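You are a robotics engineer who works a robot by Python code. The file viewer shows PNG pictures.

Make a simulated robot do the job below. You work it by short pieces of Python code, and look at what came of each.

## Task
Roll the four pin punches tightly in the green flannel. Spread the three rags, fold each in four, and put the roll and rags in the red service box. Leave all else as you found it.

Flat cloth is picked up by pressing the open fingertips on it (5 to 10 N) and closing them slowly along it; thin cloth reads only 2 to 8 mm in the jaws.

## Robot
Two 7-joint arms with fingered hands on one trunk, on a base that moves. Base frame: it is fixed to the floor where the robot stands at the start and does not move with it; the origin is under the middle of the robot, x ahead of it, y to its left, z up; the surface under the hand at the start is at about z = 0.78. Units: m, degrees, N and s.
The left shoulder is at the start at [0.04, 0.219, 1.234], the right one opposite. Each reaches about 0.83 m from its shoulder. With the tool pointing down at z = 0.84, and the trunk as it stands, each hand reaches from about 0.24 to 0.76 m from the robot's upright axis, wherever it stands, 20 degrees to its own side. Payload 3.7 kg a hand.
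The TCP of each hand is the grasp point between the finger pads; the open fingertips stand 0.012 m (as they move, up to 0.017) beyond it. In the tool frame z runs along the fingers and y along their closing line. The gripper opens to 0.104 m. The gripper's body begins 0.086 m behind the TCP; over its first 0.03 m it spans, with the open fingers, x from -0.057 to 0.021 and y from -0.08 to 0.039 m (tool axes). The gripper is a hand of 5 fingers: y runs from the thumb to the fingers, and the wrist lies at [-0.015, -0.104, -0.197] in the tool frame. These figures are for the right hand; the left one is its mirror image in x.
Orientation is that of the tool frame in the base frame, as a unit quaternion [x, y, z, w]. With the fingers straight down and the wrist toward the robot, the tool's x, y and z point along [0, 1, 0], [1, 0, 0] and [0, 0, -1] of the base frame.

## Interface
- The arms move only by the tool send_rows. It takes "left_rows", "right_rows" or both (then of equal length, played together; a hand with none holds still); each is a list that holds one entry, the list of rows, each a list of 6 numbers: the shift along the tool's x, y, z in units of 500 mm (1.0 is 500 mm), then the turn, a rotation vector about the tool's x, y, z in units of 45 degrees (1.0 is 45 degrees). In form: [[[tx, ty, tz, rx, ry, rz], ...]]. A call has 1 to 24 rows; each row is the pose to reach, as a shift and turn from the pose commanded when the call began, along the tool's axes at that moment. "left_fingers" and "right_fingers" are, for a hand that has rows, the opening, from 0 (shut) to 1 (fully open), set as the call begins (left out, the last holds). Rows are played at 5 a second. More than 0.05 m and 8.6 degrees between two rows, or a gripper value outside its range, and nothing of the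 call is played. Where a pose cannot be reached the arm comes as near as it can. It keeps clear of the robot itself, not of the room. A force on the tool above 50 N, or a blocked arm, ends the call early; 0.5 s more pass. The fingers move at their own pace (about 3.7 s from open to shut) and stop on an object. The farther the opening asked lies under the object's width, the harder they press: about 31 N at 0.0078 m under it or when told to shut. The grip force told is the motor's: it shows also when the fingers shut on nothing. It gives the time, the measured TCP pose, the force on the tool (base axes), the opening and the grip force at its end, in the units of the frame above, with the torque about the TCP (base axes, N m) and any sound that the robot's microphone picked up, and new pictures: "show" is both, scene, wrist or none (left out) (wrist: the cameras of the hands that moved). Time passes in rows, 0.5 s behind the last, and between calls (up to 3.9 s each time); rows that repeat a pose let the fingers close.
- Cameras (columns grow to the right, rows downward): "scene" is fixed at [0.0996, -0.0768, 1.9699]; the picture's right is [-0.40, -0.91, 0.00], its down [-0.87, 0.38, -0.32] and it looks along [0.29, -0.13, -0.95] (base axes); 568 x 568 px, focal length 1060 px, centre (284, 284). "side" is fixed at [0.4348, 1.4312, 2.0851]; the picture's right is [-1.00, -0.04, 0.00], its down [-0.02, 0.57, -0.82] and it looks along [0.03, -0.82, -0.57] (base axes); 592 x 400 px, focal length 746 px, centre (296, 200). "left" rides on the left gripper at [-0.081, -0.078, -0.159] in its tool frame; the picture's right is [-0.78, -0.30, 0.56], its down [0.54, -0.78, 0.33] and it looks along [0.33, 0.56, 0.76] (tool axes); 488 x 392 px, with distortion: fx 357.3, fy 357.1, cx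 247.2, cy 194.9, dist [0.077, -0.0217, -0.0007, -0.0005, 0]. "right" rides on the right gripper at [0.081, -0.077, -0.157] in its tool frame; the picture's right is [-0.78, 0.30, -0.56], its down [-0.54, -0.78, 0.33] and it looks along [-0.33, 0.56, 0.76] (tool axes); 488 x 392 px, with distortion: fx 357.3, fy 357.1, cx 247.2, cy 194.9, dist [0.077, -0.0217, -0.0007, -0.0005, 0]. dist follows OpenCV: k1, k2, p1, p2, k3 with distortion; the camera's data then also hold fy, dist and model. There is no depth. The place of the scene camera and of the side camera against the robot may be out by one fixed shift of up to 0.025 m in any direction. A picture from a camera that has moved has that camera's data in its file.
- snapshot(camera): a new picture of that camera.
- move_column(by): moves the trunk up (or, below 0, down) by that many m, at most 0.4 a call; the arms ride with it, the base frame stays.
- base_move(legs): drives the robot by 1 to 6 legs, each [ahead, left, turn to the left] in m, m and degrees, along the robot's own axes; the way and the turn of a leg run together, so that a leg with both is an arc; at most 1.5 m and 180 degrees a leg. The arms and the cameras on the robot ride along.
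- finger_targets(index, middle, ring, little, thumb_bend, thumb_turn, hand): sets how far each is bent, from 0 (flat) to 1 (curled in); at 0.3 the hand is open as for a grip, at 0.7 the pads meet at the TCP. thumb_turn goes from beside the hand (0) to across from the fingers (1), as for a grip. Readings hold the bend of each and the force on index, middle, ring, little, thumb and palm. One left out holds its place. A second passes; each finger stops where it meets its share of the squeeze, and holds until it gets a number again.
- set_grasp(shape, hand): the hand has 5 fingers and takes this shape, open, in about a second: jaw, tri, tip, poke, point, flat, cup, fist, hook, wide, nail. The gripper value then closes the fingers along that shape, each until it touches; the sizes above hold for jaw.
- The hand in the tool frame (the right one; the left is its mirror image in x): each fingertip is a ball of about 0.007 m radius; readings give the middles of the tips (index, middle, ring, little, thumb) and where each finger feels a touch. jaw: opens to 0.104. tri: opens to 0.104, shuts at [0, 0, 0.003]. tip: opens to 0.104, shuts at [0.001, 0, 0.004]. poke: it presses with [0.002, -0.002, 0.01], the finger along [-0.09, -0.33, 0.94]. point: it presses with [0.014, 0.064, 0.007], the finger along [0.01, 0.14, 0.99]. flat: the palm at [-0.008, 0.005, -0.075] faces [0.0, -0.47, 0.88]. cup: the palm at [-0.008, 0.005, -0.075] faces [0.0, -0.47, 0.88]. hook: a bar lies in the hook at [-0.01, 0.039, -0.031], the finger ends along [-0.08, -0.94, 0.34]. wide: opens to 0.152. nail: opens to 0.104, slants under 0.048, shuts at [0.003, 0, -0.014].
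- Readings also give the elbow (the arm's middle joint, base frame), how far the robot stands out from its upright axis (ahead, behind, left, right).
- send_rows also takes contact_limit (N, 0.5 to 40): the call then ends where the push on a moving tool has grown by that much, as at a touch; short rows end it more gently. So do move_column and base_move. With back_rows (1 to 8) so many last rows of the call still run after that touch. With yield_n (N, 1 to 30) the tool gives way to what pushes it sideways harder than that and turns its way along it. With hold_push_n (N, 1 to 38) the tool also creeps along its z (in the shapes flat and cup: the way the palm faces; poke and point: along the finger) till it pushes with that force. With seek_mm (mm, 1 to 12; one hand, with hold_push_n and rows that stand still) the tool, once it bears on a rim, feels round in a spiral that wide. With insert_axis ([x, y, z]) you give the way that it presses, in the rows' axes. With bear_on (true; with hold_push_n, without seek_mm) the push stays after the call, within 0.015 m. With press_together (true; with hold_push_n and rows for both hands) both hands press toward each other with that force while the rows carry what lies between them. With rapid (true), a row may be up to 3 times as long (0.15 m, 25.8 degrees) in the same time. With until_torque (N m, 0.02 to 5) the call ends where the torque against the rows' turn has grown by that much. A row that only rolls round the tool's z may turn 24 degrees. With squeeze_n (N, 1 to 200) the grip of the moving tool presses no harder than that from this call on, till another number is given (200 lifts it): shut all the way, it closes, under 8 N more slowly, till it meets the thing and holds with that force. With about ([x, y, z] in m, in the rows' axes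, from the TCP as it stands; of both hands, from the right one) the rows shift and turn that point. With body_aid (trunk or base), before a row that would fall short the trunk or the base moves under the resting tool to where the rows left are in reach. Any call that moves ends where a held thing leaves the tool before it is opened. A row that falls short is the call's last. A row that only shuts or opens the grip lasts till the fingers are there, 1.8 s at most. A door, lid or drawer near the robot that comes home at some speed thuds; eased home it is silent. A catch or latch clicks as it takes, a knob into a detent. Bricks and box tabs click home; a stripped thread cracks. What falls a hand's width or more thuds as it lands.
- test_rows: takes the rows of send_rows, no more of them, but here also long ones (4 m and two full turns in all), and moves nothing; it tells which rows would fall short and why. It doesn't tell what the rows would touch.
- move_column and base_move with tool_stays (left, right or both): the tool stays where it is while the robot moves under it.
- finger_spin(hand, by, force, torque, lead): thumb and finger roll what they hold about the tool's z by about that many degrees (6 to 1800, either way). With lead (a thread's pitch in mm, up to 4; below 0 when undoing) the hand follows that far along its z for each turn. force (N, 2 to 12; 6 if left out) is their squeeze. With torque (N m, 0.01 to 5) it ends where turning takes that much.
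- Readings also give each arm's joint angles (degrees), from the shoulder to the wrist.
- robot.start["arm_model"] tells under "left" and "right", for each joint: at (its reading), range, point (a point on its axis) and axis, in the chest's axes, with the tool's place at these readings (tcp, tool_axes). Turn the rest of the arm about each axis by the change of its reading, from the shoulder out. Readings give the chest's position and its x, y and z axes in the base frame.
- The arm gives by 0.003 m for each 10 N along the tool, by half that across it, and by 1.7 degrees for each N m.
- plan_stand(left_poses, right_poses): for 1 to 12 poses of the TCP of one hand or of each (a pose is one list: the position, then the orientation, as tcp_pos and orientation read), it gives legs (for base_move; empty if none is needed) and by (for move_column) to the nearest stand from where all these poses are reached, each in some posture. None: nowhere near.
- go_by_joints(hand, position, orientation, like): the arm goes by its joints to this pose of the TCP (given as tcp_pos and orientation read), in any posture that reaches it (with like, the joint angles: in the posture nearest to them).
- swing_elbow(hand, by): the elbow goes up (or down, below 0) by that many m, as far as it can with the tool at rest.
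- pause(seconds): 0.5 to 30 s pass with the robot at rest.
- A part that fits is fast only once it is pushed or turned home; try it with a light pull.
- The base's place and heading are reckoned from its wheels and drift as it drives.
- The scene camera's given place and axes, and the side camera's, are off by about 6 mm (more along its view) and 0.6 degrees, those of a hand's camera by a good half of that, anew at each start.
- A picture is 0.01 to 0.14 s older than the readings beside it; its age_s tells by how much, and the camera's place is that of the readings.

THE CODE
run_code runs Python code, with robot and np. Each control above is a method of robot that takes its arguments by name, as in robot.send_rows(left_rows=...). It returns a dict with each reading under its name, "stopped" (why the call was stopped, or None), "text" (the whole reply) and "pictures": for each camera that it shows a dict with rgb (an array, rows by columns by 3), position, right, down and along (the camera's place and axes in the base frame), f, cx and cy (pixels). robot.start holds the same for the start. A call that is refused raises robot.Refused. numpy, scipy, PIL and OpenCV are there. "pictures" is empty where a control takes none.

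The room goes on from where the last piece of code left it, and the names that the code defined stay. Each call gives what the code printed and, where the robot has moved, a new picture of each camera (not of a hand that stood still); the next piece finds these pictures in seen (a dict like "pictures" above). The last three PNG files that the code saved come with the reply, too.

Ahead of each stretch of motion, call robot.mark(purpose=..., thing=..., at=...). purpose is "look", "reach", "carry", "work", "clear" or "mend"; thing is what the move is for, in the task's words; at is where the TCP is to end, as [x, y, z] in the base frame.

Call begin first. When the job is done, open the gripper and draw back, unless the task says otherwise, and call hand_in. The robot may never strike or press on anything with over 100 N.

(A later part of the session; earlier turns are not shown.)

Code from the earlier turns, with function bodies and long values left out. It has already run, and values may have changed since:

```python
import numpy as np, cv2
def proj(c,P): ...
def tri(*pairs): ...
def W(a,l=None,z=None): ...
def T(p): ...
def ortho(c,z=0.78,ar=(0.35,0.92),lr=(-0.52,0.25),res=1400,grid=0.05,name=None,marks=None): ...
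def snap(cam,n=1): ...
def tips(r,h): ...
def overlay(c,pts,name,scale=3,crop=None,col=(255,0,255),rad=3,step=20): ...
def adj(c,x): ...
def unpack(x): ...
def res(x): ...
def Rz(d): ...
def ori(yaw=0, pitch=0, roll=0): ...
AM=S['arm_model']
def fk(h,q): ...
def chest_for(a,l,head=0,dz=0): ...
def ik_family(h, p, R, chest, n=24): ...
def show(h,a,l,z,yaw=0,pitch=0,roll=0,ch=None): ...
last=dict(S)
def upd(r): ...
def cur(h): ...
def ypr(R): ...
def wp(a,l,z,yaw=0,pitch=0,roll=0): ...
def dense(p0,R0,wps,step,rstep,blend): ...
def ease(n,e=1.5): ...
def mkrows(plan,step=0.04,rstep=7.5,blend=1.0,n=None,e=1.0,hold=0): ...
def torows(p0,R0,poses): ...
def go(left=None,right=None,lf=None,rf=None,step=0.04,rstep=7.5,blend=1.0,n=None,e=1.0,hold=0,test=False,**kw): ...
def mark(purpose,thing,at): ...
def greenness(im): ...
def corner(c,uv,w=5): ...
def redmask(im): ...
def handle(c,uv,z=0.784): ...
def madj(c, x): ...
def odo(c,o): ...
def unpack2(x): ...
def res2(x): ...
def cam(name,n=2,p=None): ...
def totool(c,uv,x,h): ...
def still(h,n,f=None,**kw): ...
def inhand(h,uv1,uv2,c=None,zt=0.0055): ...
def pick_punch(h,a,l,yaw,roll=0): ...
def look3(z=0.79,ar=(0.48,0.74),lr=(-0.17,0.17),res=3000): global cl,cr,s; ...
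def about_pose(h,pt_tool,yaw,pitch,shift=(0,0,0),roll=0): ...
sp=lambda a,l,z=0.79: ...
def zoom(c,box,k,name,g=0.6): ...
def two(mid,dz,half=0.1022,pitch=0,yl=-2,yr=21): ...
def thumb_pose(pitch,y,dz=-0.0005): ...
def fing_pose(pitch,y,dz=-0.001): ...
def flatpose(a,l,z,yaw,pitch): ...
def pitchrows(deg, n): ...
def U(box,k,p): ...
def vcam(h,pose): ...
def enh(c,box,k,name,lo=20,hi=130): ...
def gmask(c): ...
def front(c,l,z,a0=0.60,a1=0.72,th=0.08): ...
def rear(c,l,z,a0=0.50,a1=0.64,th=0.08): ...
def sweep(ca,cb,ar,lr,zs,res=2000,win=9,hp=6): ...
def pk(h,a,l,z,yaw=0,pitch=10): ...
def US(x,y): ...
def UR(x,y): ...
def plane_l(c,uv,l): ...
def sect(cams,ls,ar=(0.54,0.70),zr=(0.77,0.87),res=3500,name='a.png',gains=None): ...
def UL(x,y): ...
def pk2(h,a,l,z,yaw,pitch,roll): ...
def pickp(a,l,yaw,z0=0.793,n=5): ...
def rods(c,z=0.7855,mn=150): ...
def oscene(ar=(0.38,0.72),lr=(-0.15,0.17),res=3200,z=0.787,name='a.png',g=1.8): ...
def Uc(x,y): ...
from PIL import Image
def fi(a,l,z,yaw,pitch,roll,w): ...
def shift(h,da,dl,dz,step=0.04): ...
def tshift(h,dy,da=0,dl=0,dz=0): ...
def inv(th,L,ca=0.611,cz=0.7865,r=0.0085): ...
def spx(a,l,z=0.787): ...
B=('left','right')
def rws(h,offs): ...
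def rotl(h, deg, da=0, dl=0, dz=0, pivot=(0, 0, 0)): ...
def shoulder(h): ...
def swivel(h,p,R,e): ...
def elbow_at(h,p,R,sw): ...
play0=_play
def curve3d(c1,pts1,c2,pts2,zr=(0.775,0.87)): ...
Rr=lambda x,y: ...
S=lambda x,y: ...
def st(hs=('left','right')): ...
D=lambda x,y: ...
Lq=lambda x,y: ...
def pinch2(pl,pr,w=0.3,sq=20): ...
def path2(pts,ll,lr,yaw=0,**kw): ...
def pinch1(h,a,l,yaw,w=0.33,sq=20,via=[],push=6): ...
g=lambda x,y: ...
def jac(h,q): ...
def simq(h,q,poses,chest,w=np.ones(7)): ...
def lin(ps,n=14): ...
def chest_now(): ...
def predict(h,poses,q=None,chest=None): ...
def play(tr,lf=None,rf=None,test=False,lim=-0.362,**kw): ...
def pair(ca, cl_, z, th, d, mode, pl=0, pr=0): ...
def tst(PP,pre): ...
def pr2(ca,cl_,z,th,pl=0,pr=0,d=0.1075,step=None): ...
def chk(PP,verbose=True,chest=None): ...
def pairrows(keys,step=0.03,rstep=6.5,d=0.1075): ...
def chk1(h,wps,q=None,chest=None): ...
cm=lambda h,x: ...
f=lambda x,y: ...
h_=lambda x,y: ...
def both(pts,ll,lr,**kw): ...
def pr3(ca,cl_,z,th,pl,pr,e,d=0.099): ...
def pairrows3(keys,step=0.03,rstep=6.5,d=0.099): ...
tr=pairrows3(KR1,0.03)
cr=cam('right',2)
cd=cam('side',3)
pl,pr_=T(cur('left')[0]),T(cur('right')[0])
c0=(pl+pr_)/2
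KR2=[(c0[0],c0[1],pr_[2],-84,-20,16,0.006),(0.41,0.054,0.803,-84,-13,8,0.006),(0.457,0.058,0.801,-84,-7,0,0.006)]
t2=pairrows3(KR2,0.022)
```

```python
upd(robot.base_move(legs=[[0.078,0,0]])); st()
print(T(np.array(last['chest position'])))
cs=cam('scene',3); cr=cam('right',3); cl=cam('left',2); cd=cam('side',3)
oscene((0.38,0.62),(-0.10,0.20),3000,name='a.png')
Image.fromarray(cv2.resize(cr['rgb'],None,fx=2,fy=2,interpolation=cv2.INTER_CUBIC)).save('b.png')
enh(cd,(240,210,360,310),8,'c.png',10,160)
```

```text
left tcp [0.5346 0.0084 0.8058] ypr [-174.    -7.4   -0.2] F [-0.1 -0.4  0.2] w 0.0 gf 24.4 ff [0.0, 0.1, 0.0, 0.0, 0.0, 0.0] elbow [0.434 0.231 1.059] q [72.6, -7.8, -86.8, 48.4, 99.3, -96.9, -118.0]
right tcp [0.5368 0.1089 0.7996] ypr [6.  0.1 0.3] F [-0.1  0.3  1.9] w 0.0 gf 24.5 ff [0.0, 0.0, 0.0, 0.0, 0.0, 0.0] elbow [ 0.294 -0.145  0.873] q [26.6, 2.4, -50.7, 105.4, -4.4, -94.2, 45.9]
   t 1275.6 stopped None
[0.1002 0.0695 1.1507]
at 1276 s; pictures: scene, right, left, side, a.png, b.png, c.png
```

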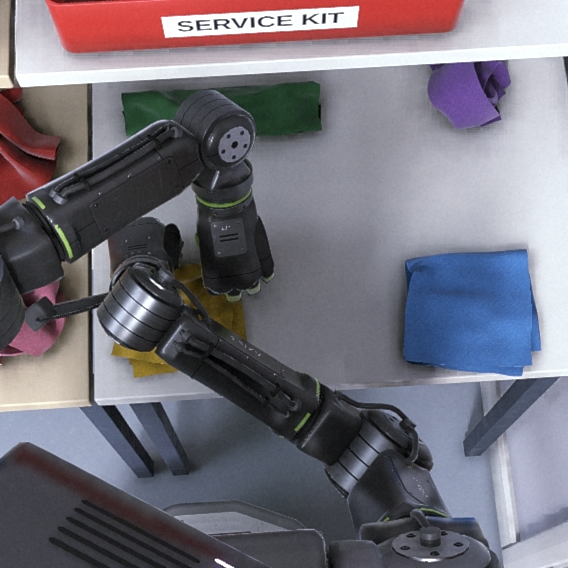

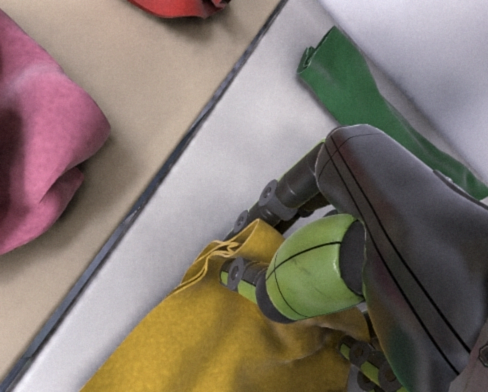

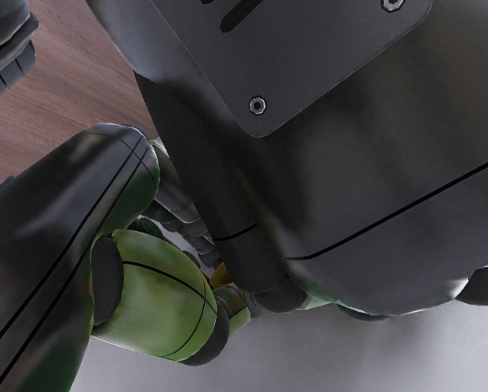

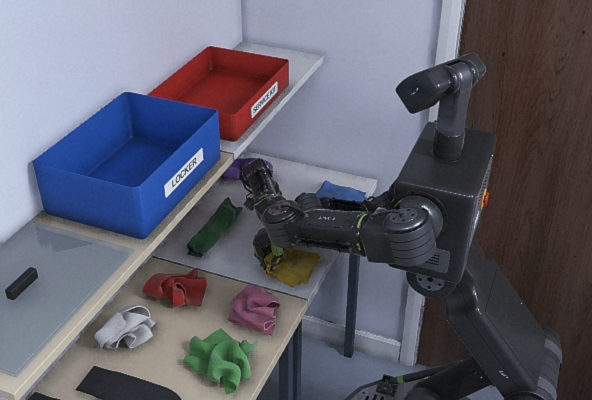

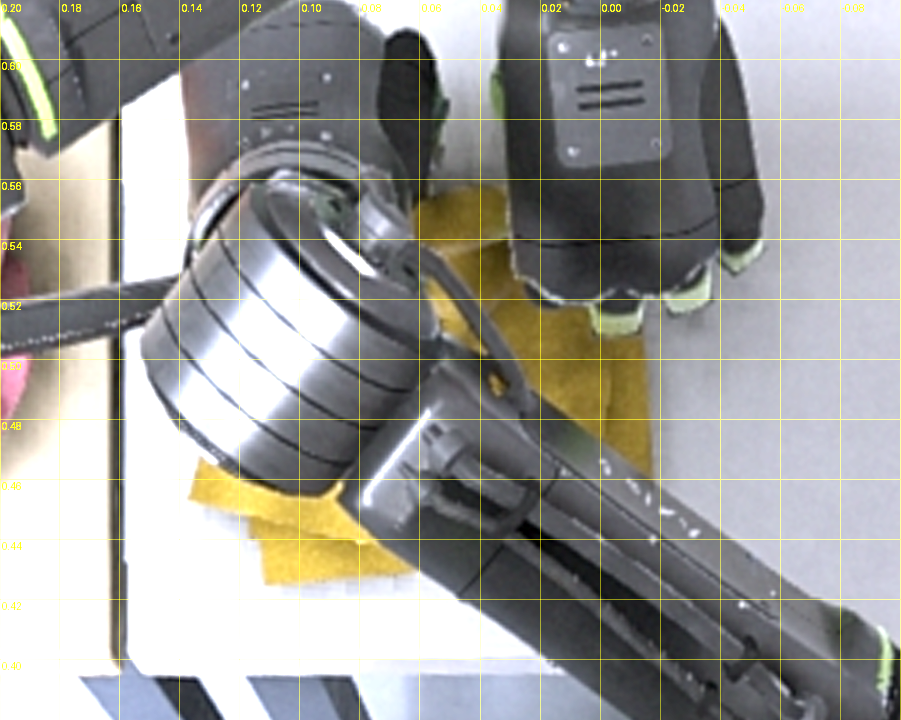

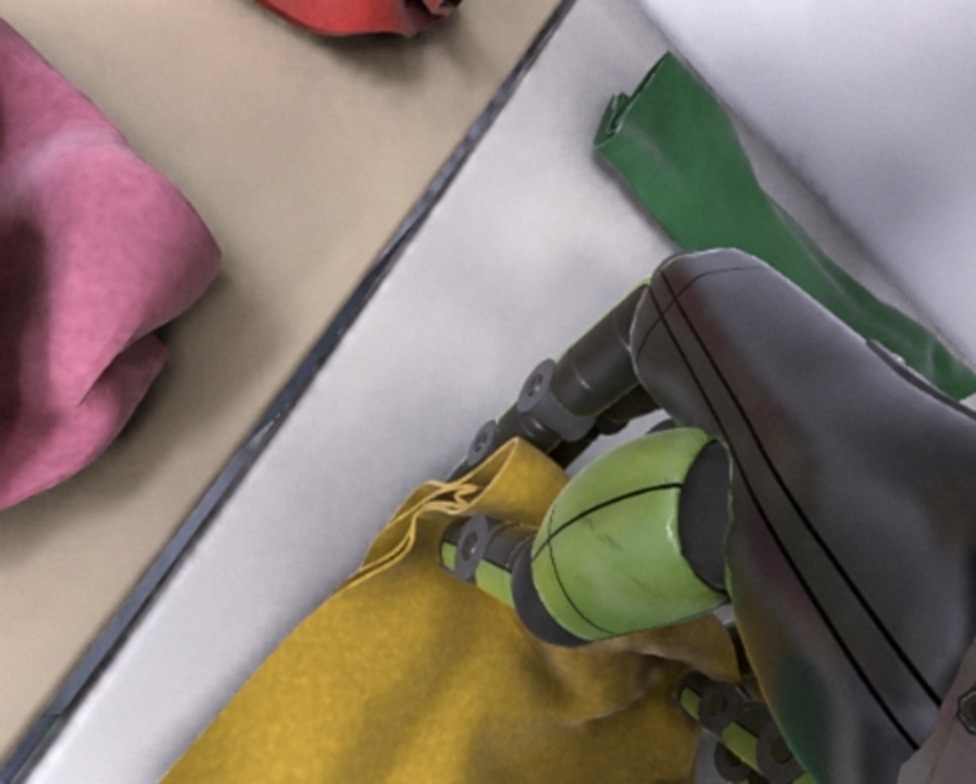

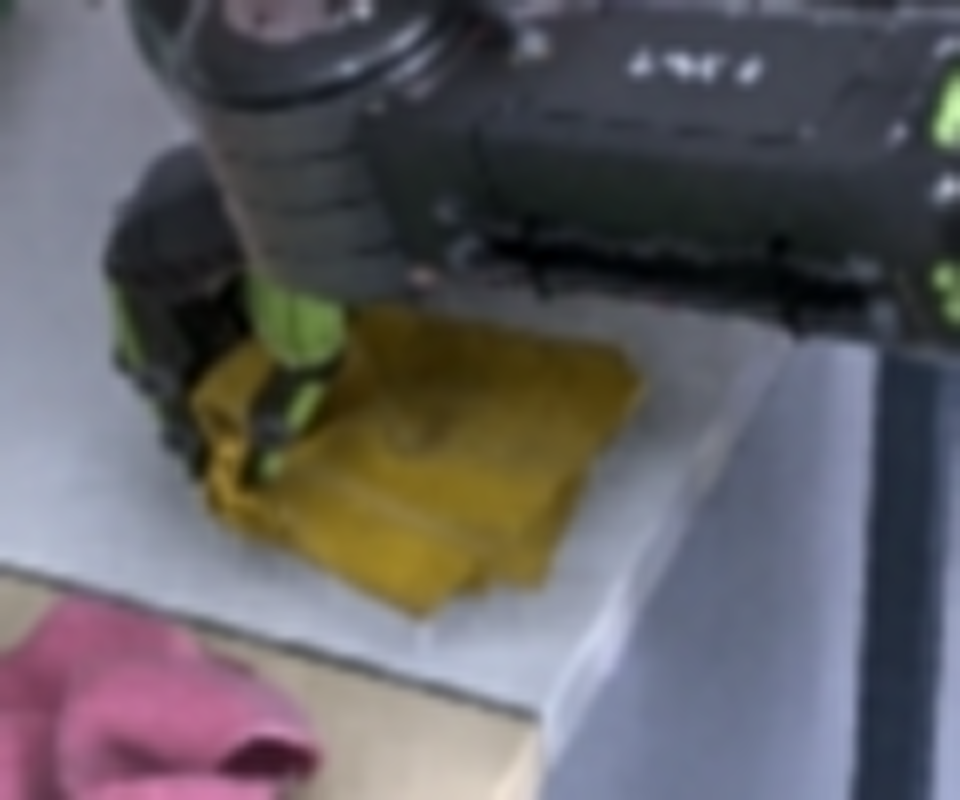

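```python
mark('clear','yellow rag',[0.556,0.06,0.855])
KK=[(0.5357,0.0586,0.80,-84,-7,0,0.006),(0.545,0.0595,0.812,-84,-9,-1,0.006),(0.560,0.061,0.833,-84,-13,-1,0.006),(0.556,0.061,0.853,-84,-18,2,0.006)]
t3=pairrows3(KK,0.016)
play(t3,test='q')
chk([pr3(*k) for k in KK[1:]])
still(B,4,0.32)
play(t3); st()
cs=cam('scene',3); cr=cam('right',3); cd=cam('side',3)
enh(cd,(240,210,360,310),8,'c.png',10,160)
```

```text
left elbow l min 0.228 max 0.252 zmax 1.092 wrist l min 0.000 q end [  79.   -4.  -87.   60.   96.  -95. -111.] margin [91. 14. 60. 44. 65. 18. 53.]
right elbow l min -0.141 max -0.131 zmax 0.891 wrist l min 0.083 q end [ 33.   0. -48. 106.  -2. -99.  43.] margin [ 94.  23.  97.  38. 161.  16. 127.]
left [0.544 0.01  0.817] [  74.   -8.  -87.   47.   99.  -97. -119.] elbow [0.435 0.229 1.067] wrist [0.618 0.002 1.028] mg 14.0
left [0.559 0.011 0.838] [  77.   -8.  -86.   49.   98.  -97. -117.] elbow [0.439 0.234 1.081] wrist [0.618 0.002 1.054] mg 15.0
left [0.555 0.011 0.858] [  79.   -4.  -87.   60.   96.  -95. -111.] elbow [0.444 0.252 1.092] wrist [0.595 0.    1.078] mg 15.0
right [0.546 0.109 0.812] [ 29.   1. -49. 104.  -2. -96.  44.] elbow [ 0.306 -0.138  0.88 ] wrist [0.447 0.084 1.011] mg 19.0
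right [0.561 0.111 0.833] [ 32.  -0. -47. 102.  -1. -98.  43.] elbow [ 0.321 -0.13   0.891] wrist [0.462 0.085 1.032] mg 17.0
right [0.557 0.111 0.853] [ 33.   0. -48. 106.  -2. -99.  43.] elbow [ 0.323 -0.131  0.891] wrist [0.448 0.084 1.046] mg 16.0
left tcp [0.5547 0.0113 0.8575] ypr [-173.8  -18.     0.1] F [ 0.2 -0.3  0.1] w 0.0343 gf 0.1 ff [0.0, 0.1, 0.1, 0.1, 0.0, 0.0] elbow [0.444 0.254 1.089] q [78.4, -3.6, -85.6, 61.2, 95.1, -95.3, -109.6]
right tcp [0.5571 0.1107 0.8528] ypr [ 5.9  2.2 -0.2] F [-0.3  0.1  0.4] w 0.0333 gf 0.1 ff [0.0, 0.0, 0.0, 0.0, 0.0, 0.1] elbow [ 0.321 -0.131  0.891] q [32.4, -0.2, -48.3, 106.5, -3.2, -99.8, 43.2]
   t 1279.5 stopped None
at 1279 s; pictures: scene, right, left, side, c.png
```

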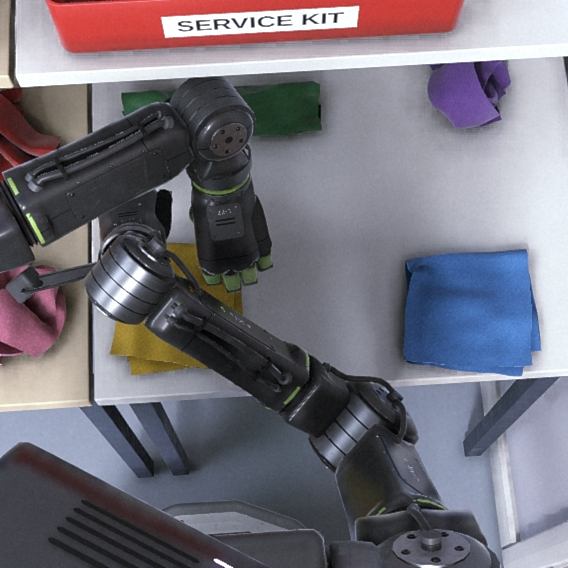

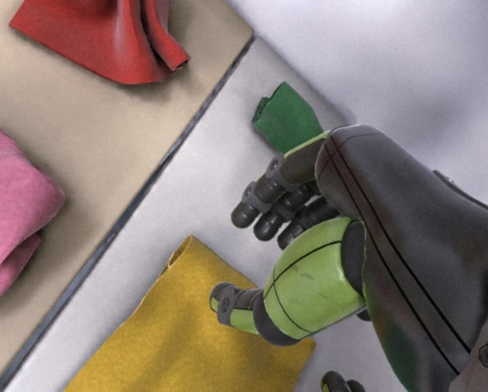

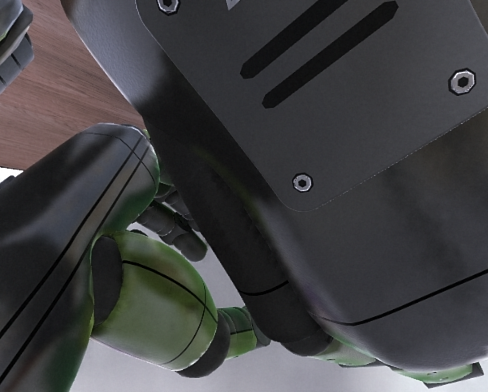

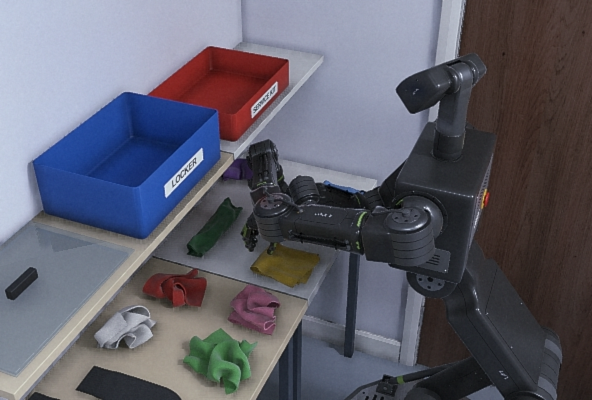

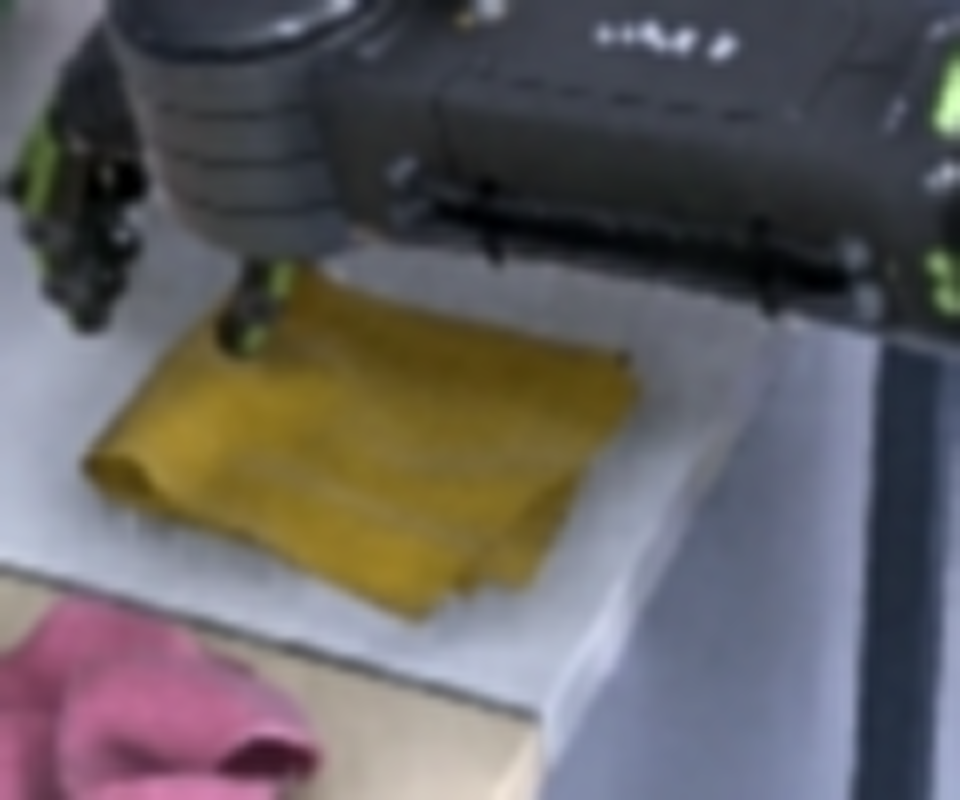

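```python
R1=[wp(0.475,0.10,0.858,5,5,0),wp(0.465,0.0,0.858,0,5,0),wp(0.48,-0.11,0.858,-8,5,0),wp(0.56,-0.22,0.86,-12,8,0),wp(0.66,-0.27,0.865,-12,12,0)]
chk1('right',R1)
L1=[wp(0.545,0.03,0.865,-165,-16,0),wp(0.53,0.08,0.875,-120,-8,0),wp(0.53,0.12,0.885,-60,3,0),wp(0.55,0.16,0.90,-10,15,0)]
chk1('left',L1)
enh(cs,(410,45,530,145),8,'a.png',10,200)
```

```text
right [0.475 0.1   0.858] [  24.    3.  -56.  123.  -12. -108.   48.] elbow [ 0.281 -0.146  0.867] min l -0.146 wrist [0.356 0.074 1.045] mg 7.0
right [0.465 0.    0.858] [  18.   17.  -47.  136.   -7. -108.   47.] elbow [ 0.249 -0.225  0.863] min l -0.225 wrist [ 0.344 -0.015  1.045] mg 6.0
right [ 0.48  -0.11   0.858] [  11.   32.  -29.  140.    4. -102.   48.] elbow [ 0.21  -0.304  0.885] min l -0.304 wrist [ 0.358 -0.108  1.045] mg 4.0
right [ 0.56 -0.22  0.86] [ 10.  42. -13. 126.  17. -84.  42.] elbow [ 0.205 -0.355  0.92 ] min l -0.355 wrist [ 0.429 -0.208  1.041] mg 4.0
right [ 0.66  -0.27   0.865] [ 23.  40. -14. 104.  20. -72.  33.] elbow [ 0.258 -0.346  0.934] min l -0.355 wrist [ 0.517 -0.255  1.036] mg 18.0
left [0.545 0.03  0.865] [  78.    1.  -84.   66.   97.  -94. -101.] elbow [0.446 0.281 1.086] min l 0.253 wrist [0.593 0.027 1.083] mg 19.0
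left [0.53  0.08  0.875] [ 73.  20. -78.  85.  98. -80. -59.] elbow [0.426 0.387 1.066] min l 0.281 wrist [0.581 0.138 1.085] mg 21.0
left [0.53  0.12  0.885] [ 65.  42. -75. 114.  66. -57.  10.] elbow [0.361 0.491 1.052] min l 0.387 wrist [0.486 0.227 1.077] mg 30.0
left [0.55 0.16 0.9 ] [ 54.  40. -70. 130.  17. -84.  68.] elbow [0.342 0.482 1.004] min l 0.482 wrist [0.403 0.201 1.064] mg 14.0
at 1279 s; pictures: a.png
```

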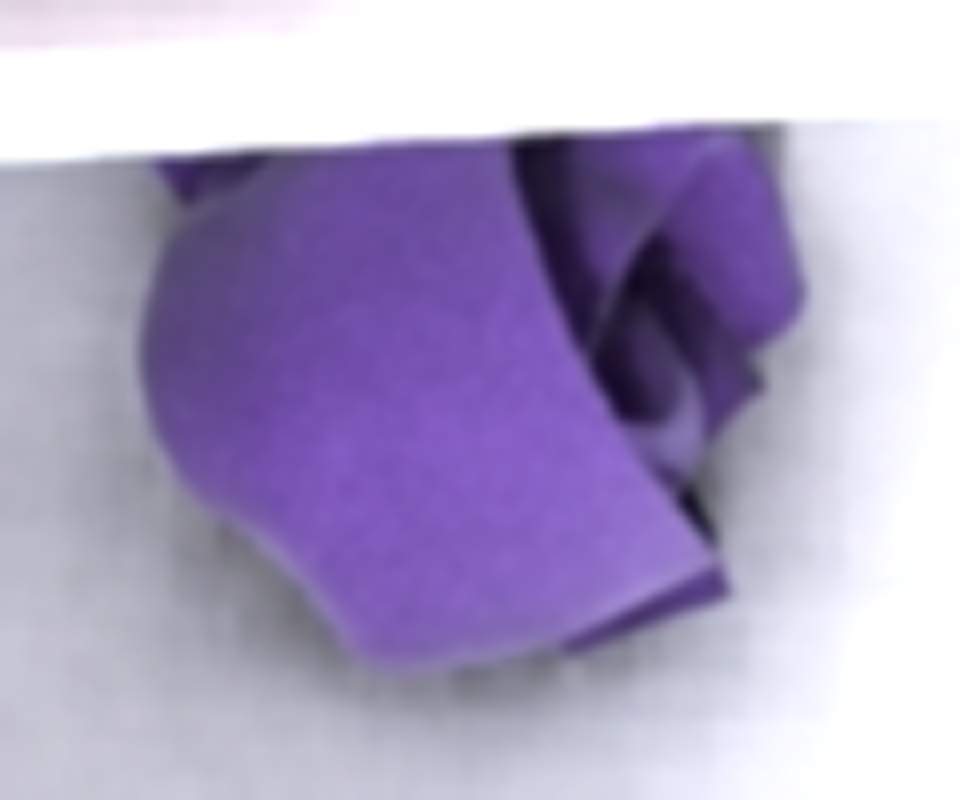

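```python
PP=[pr3(0.545,0.065,0.858,-50,-10,0,0.004,d=0.11),pr3(0.54,0.07,0.86,-15,0,0,0.0,d=0.115),
    (wp(0.595,0.14,0.872,-80,5,0),wp(0.49,-0.01,0.86,55,0,0)),
    (wp(0.58,0.18,0.885,-40,12,0),wp(0.55,-0.12,0.86,20,4,0)),
    (wp(0.56,0.18,0.90,-10,15,0),wp(0.66,-0.24,0.865,-10,10,0))]
chk(PP)
```

```text
left [0.577 0.02  0.863] [ 77.  -1. -80.  53. 100. -89. -88.] elbow [0.444 0.272 1.08 ] wrist [0.639 0.053 1.075] mg 19.0
left [0.596 0.055 0.865] [ 71.  15. -74.  68. 101. -73. -60.] elbow [0.43  0.36  1.055] wrist [0.637 0.152 1.062] mg 22.0
left [0.595 0.14  0.872] [ 66.  36. -71.  89.  95. -59. -38.] elbow [0.379 0.467 1.048] wrist [0.589 0.262 1.059] mg 38.0
left [0.58  0.18  0.885] [ 58.  51. -70. 116.  50. -49.  27.] elbow [0.318 0.528 1.043] wrist [0.48  0.283 1.056] mg 28.0
left [0.56 0.18 0.9 ] [ 51.  43. -66. 129.  18. -81.  65.] elbow [0.328 0.496 1.003] wrist [0.413 0.221 1.064] mg 15.0
right [0.513 0.11  0.858] [ 33.   9. -46. 115.  23. -92.  19.] elbow [ 0.323 -0.182  0.893] wrist [0.442 0.031 1.055] mg 16.0
right [0.484 0.085 0.86 ] [ 36.  19. -43. 114.  53. -86. -13.] elbow [ 0.331 -0.233  0.912] wrist [ 0.472 -0.02   1.057] mg 23.0
right [ 0.49 -0.01  0.86] [ 26.  31. -33. 125.  49. -85.  -1.] elbow [ 0.281 -0.301  0.911] wrist [ 0.442 -0.104  1.057] mg 19.0
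right [ 0.55 -0.12  0.86] [ 17.  37. -19. 124.  35. -82.  18.] elbow [ 0.238 -0.332  0.912] wrist [ 0.444 -0.174  1.049] mg 18.0
right [ 0.66  -0.24   0.865] [ 24.  34. -13. 104.  18. -77.  29.] elbow [ 0.271 -0.318  0.918] wrist [ 0.522 -0.231  1.041] mg 20.0
at 1279 s; pictures: none, as the robot has not moved
```

```python
PP=[pr3(0.515,0.065,0.856,-62,-14,0,0.004,d=0.108),pr3(0.495,0.07,0.858,-35,-6,0,0.002,d=0.112),pr3(0.495,0.07,0.86,-8,0,0,0.0,d=0.115),
    (wp(0.555,0.14,0.872,-78,5,0),wp(0.455,-0.01,0.86,58,0,0)),
    (wp(0.56,0.18,0.885,-40,12,0),wp(0.54,-0.11,0.86,22,2,0)),
    (wp(0.56,0.18,0.90,-10,15,0),wp(0.65,-0.235,0.868,-10,10,0))]
chk(PP)
# synchronised interpolation of both hands through the same keys
from scipy.spatial.transform import Rotation as Rot, Slerp
def sync(PP,step=0.035,rstep=7.0):
    P=[(cur('left'),cur('right'))]+[(p[0][:2],p[1][:2]) for p in PP]
    s=[0]
    for a,b in zip(P[:-1],P[1:]):
        s.append(s[-1]+max(max(np.linalg.norm(b[k][0]-a[k][0])/step,np.degrees(Rot.from_matrix(a[k][1].T@b[k][1]).magnitude())/rstep) for k in (0,1))+1e-6)
    s=np.array(s);n=1
    while ease(n,1.0)[1]<s[-1]: n+=1
    out={'left':[],'right':[]}
    for k,h in enumerate(B):
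        pos=np.array([p[k][0] for p in P]);sl=Slerp(s,Rot.from_matrix(np.array([p[k][1] for p in P])))
        for x in ease(n,1.0)[0]:
            t=min(x,1)*s[-1];b=max(0,min(0.8,t,s[-1]-t));ts=np.clip(t+np.linspace(-b,b,7),0,s[-1])
            out[h].append((np.array([np.interp(ts,s,pos[:,j]).mean() for j in range(3)]),sl(ts).mean().as_matrix()))
    return out
tr=sync(PP);print(len(tr['left']));play(tr,test='q')
k=len(tr['left']);idx=np.linspace(0,k-1,22).round().astype(int)
print(robot.test_rows(**{h+'_rows':[torows(*cur(h),[tr[h][i] for i in idx])] for h in B})['text'][:300])
```

```text
left [0.537 0.015 0.861] [ 76.   1. -83.  66.  97. -90. -88.] elbow [0.444 0.281 1.078] wrist [0.591 0.027 1.078] mg 19.0
left [0.54  0.036 0.863] [ 72.  11. -78.  74.  99. -81. -67.] elbow [0.435 0.339 1.06 ] wrist [0.6   0.096 1.07 ] mg 24.0
left [0.552 0.062 0.865] [ 68.  23. -75.  86.  94. -66. -44.] elbow [0.413 0.403 1.046] wrist [0.581 0.163 1.062] mg 34.0
left [0.555 0.14  0.872] [ 64.  41. -72. 101.  90. -56. -29.] elbow [0.36  0.489 1.046] wrist [0.544 0.262 1.059] mg 43.0
left [0.56  0.18  0.885] [ 55.  52. -68. 120.  47. -50.  29.] elbow [0.307 0.533 1.038] wrist [0.46  0.283 1.056] mg 24.0
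left [0.56 0.18 0.9 ] [ 50.  42. -65. 129.  18. -81.  63.] elbow [0.326 0.494 0.998] wrist [0.413 0.221 1.064] mg 15.0
right [0.493 0.115 0.856] [ 29.   6. -49. 118.  11. -98.  30.] elbow [ 0.307 -0.163  0.882] wrist [0.408 0.052 1.053] mg 16.0
right [0.45  0.104 0.858] [ 29.  14. -48. 125.  32. -92.  11.] elbow [ 0.305 -0.21   0.887] wrist [0.403 0.01  1.055] mg 17.0
right [0.438 0.078 0.86 ] [ 33.  22. -45. 121.  57. -88. -14.] elbow [ 0.317 -0.249  0.908] wrist [ 0.438 -0.028  1.057] mg 19.0
right [ 0.455 -0.01   0.86 ] [ 23.  34. -33. 131.  50. -85.  -0.] elbow [ 0.265 -0.314  0.911] wrist [ 0.412 -0.107  1.057] mg 13.0
right [ 0.54 -0.11  0.86] [ 19.  37. -21. 125.  36. -84.  18.] elbow [ 0.244 -0.332  0.915] wrist [ 0.442 -0.166  1.053] mg 13.0
right [ 0.65  -0.235  0.868] [ 24.  35. -14. 107.  18. -78.  31.] elbow [ 0.266 -0.323  0.919] wrist [ 0.512 -0.226  1.044] mg 19.0
26
left elbow l min 0.256 max 0.532 zmax 1.087 wrist l min 0.004 q end [ 50.  42. -65. 129.  18. -81.  64.] margin [92. 20. 62. 15. 65. 20. 65.]
right elbow l min -0.335 max -0.136 zmax 0.919 wrist l min -0.226 q end [ 24.  35. -14. 107.  18. -78.  31.] margin [ 85.  24.  98.  13. 109.  16. 131.]
every row is in reach
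left fingertips at the last pose, as now bent (base frame): [[0.606, -0.043, 0.903], [0.614, -0.029, 0.903], [0.622, -0.014, 0.907], [0.629, 0.0, 0.919], [0.568, -0.014, 0.891]]
right fingertips at the last pose, as now bent (base frame): [[0.552, -0.453, 0.867], [0.544, -0.468
at 1279 s; pictures: scene, side
```

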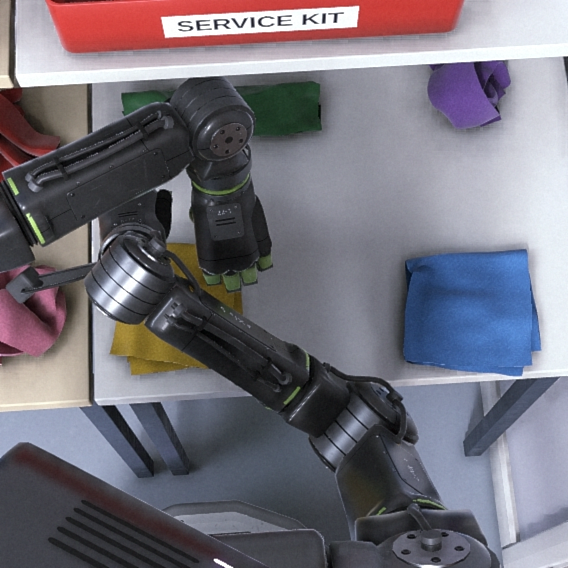

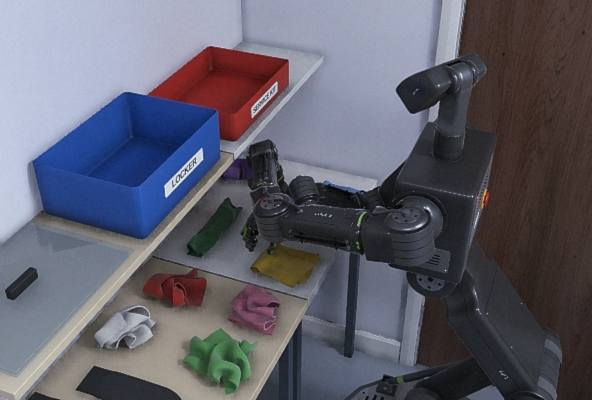

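```python
cd=cam('side',4)
enh(cd,(130,130,290,270),6,'a.png',10,150)
for p in [(0.60,0.13,1.145),(0.65,0.13,1.12),(0.65,0.13,1.07),(0.70,0.13,1.10),(0.86,0.13,1.0),(0.6,0.157,1.167)]:
    u=proj(cd,W(*p)); print(p,u,(np.array(u)-[130,130])*6)
```

```text
(0.6, 0.13, 1.145) [[238.0691 155.1562]] [[648.4149 150.9374]]
(0.65, 0.13, 1.12) [[219.7625 159.8052]] [[538.575  178.8313]]
(0.65, 0.13, 1.07) [[220.8251 177.1179]] [[544.9507 282.7075]]
(0.7, 0.13, 1.1) [[201.9118 162.5782]] [[431.4709 195.4692]]
(0.86, 0.13, 1.0) [[149.6193 182.6096]] [[117.7159 315.6577]]
(0.6, 0.157, 1.167) [[232.6831 152.7165]] [[616.0987 136.2993]]
at 1279 s; pictures: a.png
```

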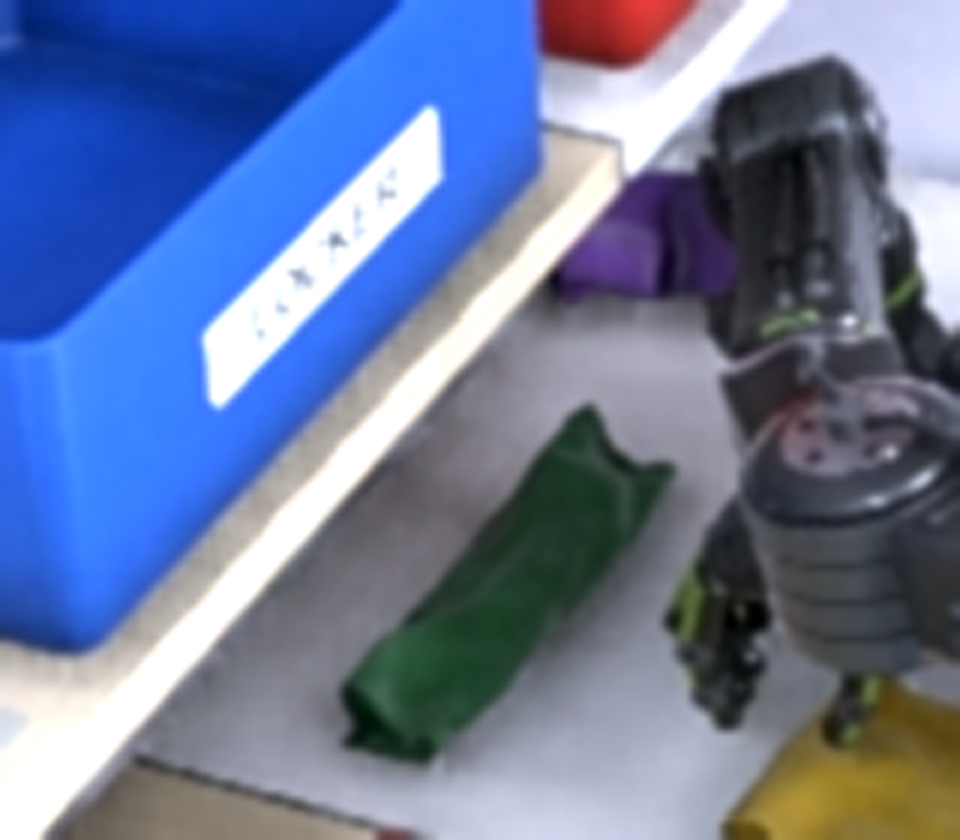

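```python
for p in [(0.595,0,1.078),(0.55,0,1.078),(0.6,0,1.145),(0.444,0.254,1.089)]:
    u=proj(cd,W(*p)); print(p,u,(np.array(u)-[130,130])*6,proj(cs,W(*p)))
Q,P=predict('left',[cur('left')]); print(P[0].round(3))
```

```text
(0.595, 0, 1.078) [[262.8935 153.273 ]] [[797.3609 139.6383]] [[208.4391 116.3955]]
(0.55, 0, 1.078) [[279.0808 156.8396]] [[894.4848 161.0375]] [[210.4651 160.3926]]
(0.6, 0, 1.145) [[260.5658 130.0417]] [[783.3945   0.2502]] [[202.8666  74.8962]]
(0.444, 0.254, 1.089) [[278.1016 217.6847]] [[888.6095 526.1085]] [[-77.8115 283.032 ]]
[[ 0.136  0.223  1.151]
 [ 0.135  0.291  1.151]
 [ 0.228  0.286  1.132]
 [ 0.444  0.253  1.089]
 [ 0.504  0.178  1.082]
 [ 0.594  0.001  1.077]
 [ 0.577 -0.001  1.025]]
at 1279 s; pictures: none, as the robot has not moved
```

```python
PP=[pr3(0.495,0.065,0.856,-62,-16,0,0.004,d=0.108),pr3(0.465,0.07,0.858,-35,-9,2,0.002,d=0.112),pr3(0.465,0.07,0.86,-8,-2,0,0.0,d=0.115),
    (wp(0.53,0.14,0.872,-76,5,0),wp(0.445,-0.01,0.86,58,0,0)),
    (wp(0.55,0.18,0.885,-40,12,0),wp(0.54,-0.11,0.86,22,2,0)),
    (wp(0.56,0.18,0.90,-10,15,0),wp(0.65,-0.235,0.868,-10,10,0))]
tr=sync(PP);print(len(tr['left']));play(tr,test='q')
Q,P=predict('left',tr['left']); print(P[:14,5].round(3))
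k=len(tr['left']);idx=np.linspace(0,k-1,22).round().astype(int)
t=robot.test_rows(**{h+'_rows':[torows(*cur(h),[tr[h][i] for i in idx])] for h in B})['text'];print(t[:100])
if t.startswith('every row'):
    mark('reach','purple rag',[0.65,-0.235,0.868])
    play(tr,rf=0.45); st()
    cs=cam('scene',3); cr=cam('right',3)
    oscene((0.38,0.82),(-0.42,0.17),1600,name='a.png')
    Image.fromarray(cv2.resize(cr['rgb'],None,fx=2,fy=2,interpolation=cv2.INTER_CUBIC)).save('b.png')
```

```text
26
left elbow l min 0.259 max 0.535 zmax 1.087 wrist l min 0.004 q end [ 49.  42. -64. 129.  18. -81.  63.] margin [92. 20. 62. 15. 68. 21. 66.]
right elbow l min -0.341 max -0.136 zmax 0.923 wrist l min -0.226 q end [ 24.  36. -15. 107.  19. -77.  32.] margin [ 86.  24.  96.  12. 111.  15. 131.]
[[0.59  0.004 1.078]
 [0.581 0.011 1.078]
 [0.572 0.018 1.079]
 [0.567 0.029 1.079]
 [0.566 0.043 1.078]
 [0.566 0.059 1.077]
 [0.565 0.075 1.075]
 [0.564 0.091 1.074]
 [0.562 0.109 1.072]
 [0.559 0.127 1.07 ]
 [0.555 0.143 1.068]
 [0.549 0.165 1.066]
 [0.54  0.193 1.064]
 [0.53  0.224 1.062]]
every row is in reach
left fingertips at the last pose, as now bent (base frame): [[0.606, -0.043, 0
left tcp [0.5528 0.1855 0.8862] ypr [-34.2  12.5   0.2] F [-0.1  0.3  0.4] w 0.0343 gf 0.0 ff [0.0, 0.1, 0.1, 0.1, 0.1, 0.0] elbow [0.302 0.532 1.031] q [52.5, 52.0, -65.9, 125.3, 38.4, -56.3, 39.1]
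right tcp [ 0.5617 -0.1228  0.8656] ypr [16.9  3.9 -0.5] F [-0.8  0.4 -0.1] w 0.046 gf 0.2 ff [0.1, 0.1, 0.0, 0.1, 0.1, 0.0] elbow [ 0.258 -0.383  0.973] q [27.7, 50.4, -34.2, 123.9, 37.6, -73.6, 33.6]
   t 1285.5 stopped stopped in row 10 (right hand): the arm was blocked (forearm on something outside); the commanded pose is now the measured one
at 1286 s; hardest press of base, trunk or arm so far: 46 N; pictures: scene, right, left, side, a.png, b.png
```

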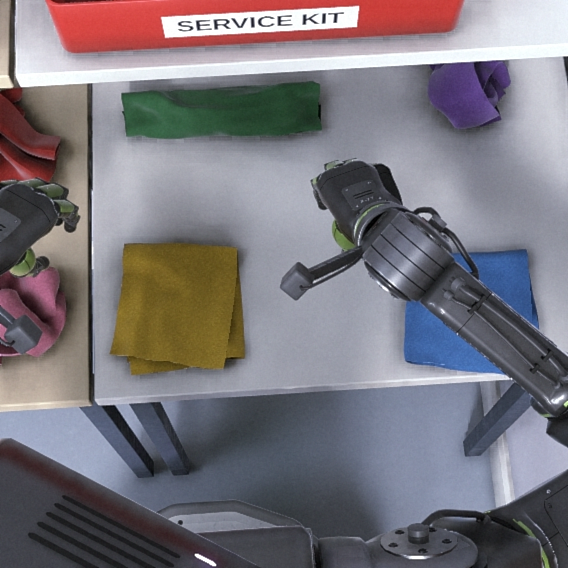

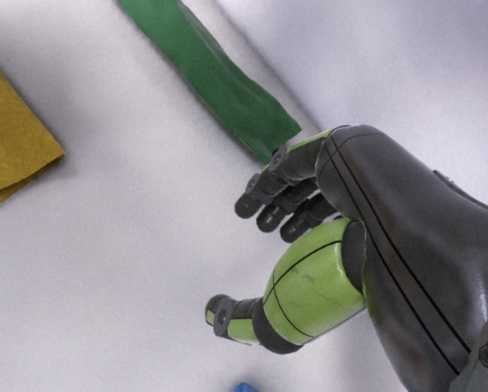

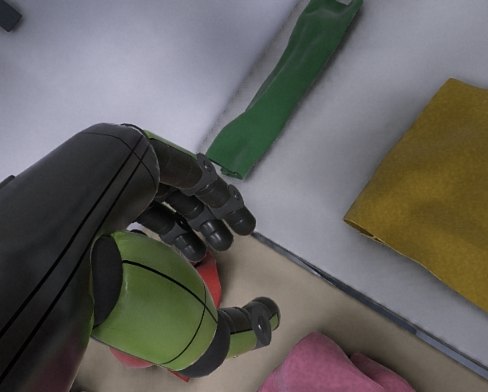

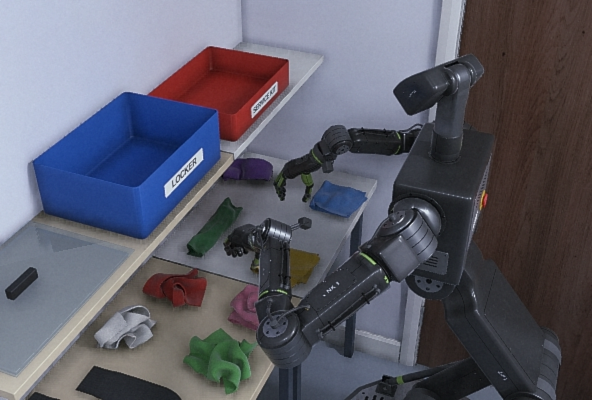

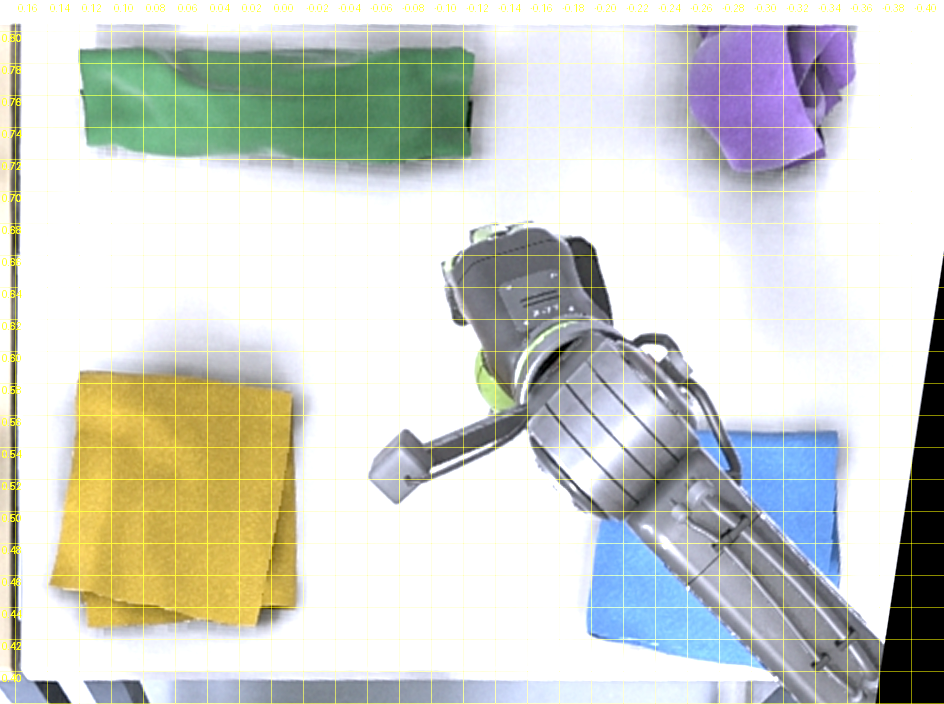

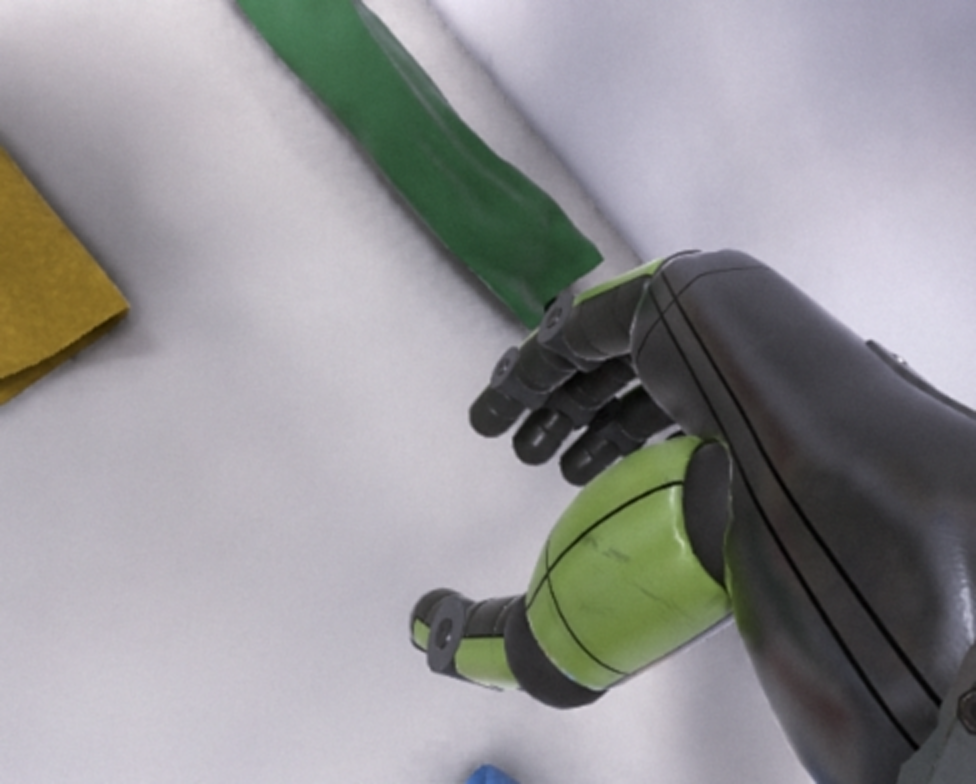

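```python
mark('mend','right elbow off the wall',[0.562,-0.123,0.866])
upd(robot.swing_elbow(hand='right',by=-0.075)); st('right')
print(last['text'][:600])
```

```text
right tcp [ 0.5616 -0.1249  0.8655] ypr [16.9  4.1 -0.5] F [-0.5  0.1  0.4] w 0.046 gf 0.1 ff [0.0, 0.1, 0.1, 0.0, 0.0, 0.1] elbow [ 0.246 -0.312  0.9  ] q [17.8, 32.6, -15.9, 123.5, 30.8, -85.8, 16.5]
   t 1286.7 stopped None
clock: 1286.7
left_tcp_pos: [0.5817, -0.0202, 0.8867]
left_orientation: [0.947, 0.303, 0.036, 0.103]
left_force: [0.1, 0.1, 0.4]
left_torque: [0.03, 0.05, -0.03]
left_grip_width: 0.0343
left_grasp_force: 0.0
left_shape: jaw
left_bend: [0.57, 0.57, 0.57, 0.57, 0.57, 1.0]
left_finger forces: [0.1, 0.1, 0.0, 0.1, 0.1, 0.0]
left_fingertips: [[-0.0057, 0.0242, 0.0044], [0.0108, 0.0239, 0.0043], [0.027, 0.0234, 0.0001], [0.0426, 0.0256, -0.0126], [0.0001, -0.0258, 0.0027]]
left_joint angles: [52.4, 52.4, -65.8, 124.7, 39.1, -55.3, 38.6]
left_elbow: [0.467, 0.396, 1.0311]
right_tcp_pos: [0.4834, -0.3
at 1287 s; hardest press of base, trunk or arm so far: 46 N; pictures: scene, side
```

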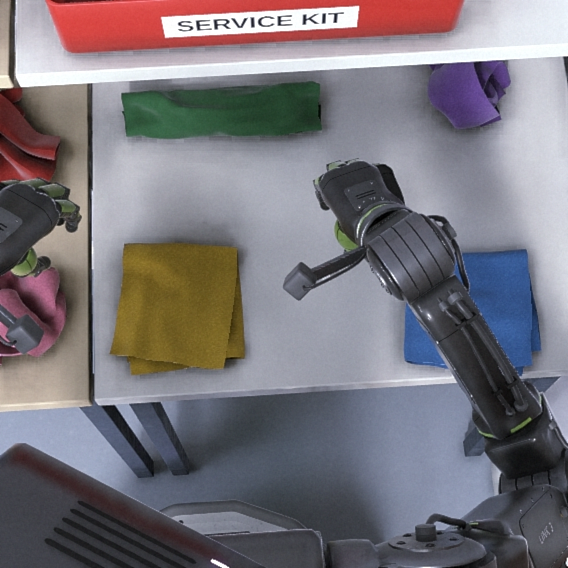

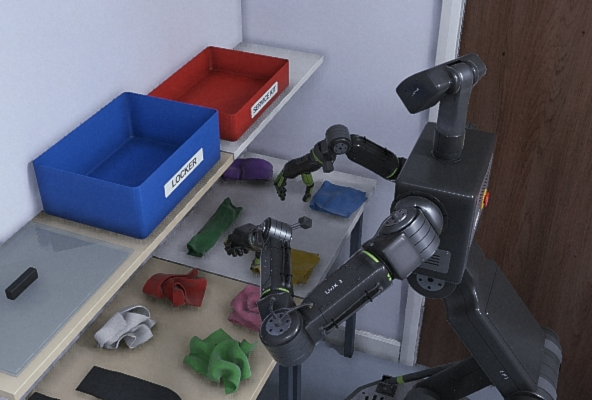

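```python
def play(tr,lf=None,rf=None,test=False,lim=-0.355,**kw):
    near=False
    for h in tr:
        Q,P=predict(h,tr[h]);rg=np.array(AM[h]['range'])
        mg=np.minimum(Q-rg[:,0],rg[:,1]-Q).min(0)
        if test: print(h,'n',len(Q),'elbow l min %.3f max %.3f zmin %.3f zmax %.3f amax %.3f wrist l min %.3f'%(P[:,3,1].min(),P[:,3,1].max(),P[:,3,2].min(),P[:,3,2].max(),P[:,3,0].max(),P[:,5,1].min()),'q end',Q[-1].round(0),'margin',mg.round(0))
        elif h=='right':
            m=P[:,3,1].min()
            if m<lim and m<P[0,3,1]-0.002: raise RuntimeError(f'right elbow would reach l={m:.3f}')
            near=m<-0.315
    if test=='q': return
    n=len(next(iter(tr.values())))
    if test or not near or n<=12: return play0(tr,lf,rf,test,**kw)
    k=int(np.ceil(n/10));sz=int(np.ceil(n/k));r=None
    for i in range(0,n,sz):
        if i:
            Q,P=predict('right',tr['right'][i:]);m=P[:,3,1].min()
            if m<lim-0.007 and m<P[0,3,1]-0.002: raise RuntimeError(f'halted at row {i}: right elbow would reach l={m:.3f}')
        r=play0({h:t[i:i+sz] for h,t in tr.items()},lf,rf,False,**kw)
        if r['stopped']: break
    return r
R1=[wp(0.62,-0.19,0.868,2,8,0),wp(0.685,-0.265,0.868,-10,12,0)]
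go(right=R1,test='q')
mark('reach','purple rag',[0.685,-0.265,0.868])
go(right=R1,step=0.035); st('right')
cs=cam('scene',3); cr=cam('right',4)
Image.fromarray(cv2.resize(cr['rgb'],None,fx=2,fy=2,interpolation=cv2.INTER_CUBIC)).save('b.png')
```

```text
right n 6 elbow l min -0.312 max -0.307 zmin 0.902 zmax 0.916 amax 0.280 wrist l min -0.255 q end [ 26.  31.  -8.  98.  18. -72.  22.] margin [ 84.  54. 132.  23. 134.  31. 150.]
right tcp [ 0.6845 -0.2654  0.8671] ypr [-10.1  11.8   0.4] F [-0.4  0.3  0.5] w 0.046 gf 0.0 ff [0.0, 0.0, 0.0, 0.0, 0.1, 0.1] elbow [ 0.279 -0.311  0.916] q [25.5, 31.8, -8.3, 99.0, 18.5, -72.8, 22.5]
   t 1288.6 stopped None
at 1289 s; hardest press of base, trunk or arm so far: 46 N; pictures: scene, right, side, b.png
```

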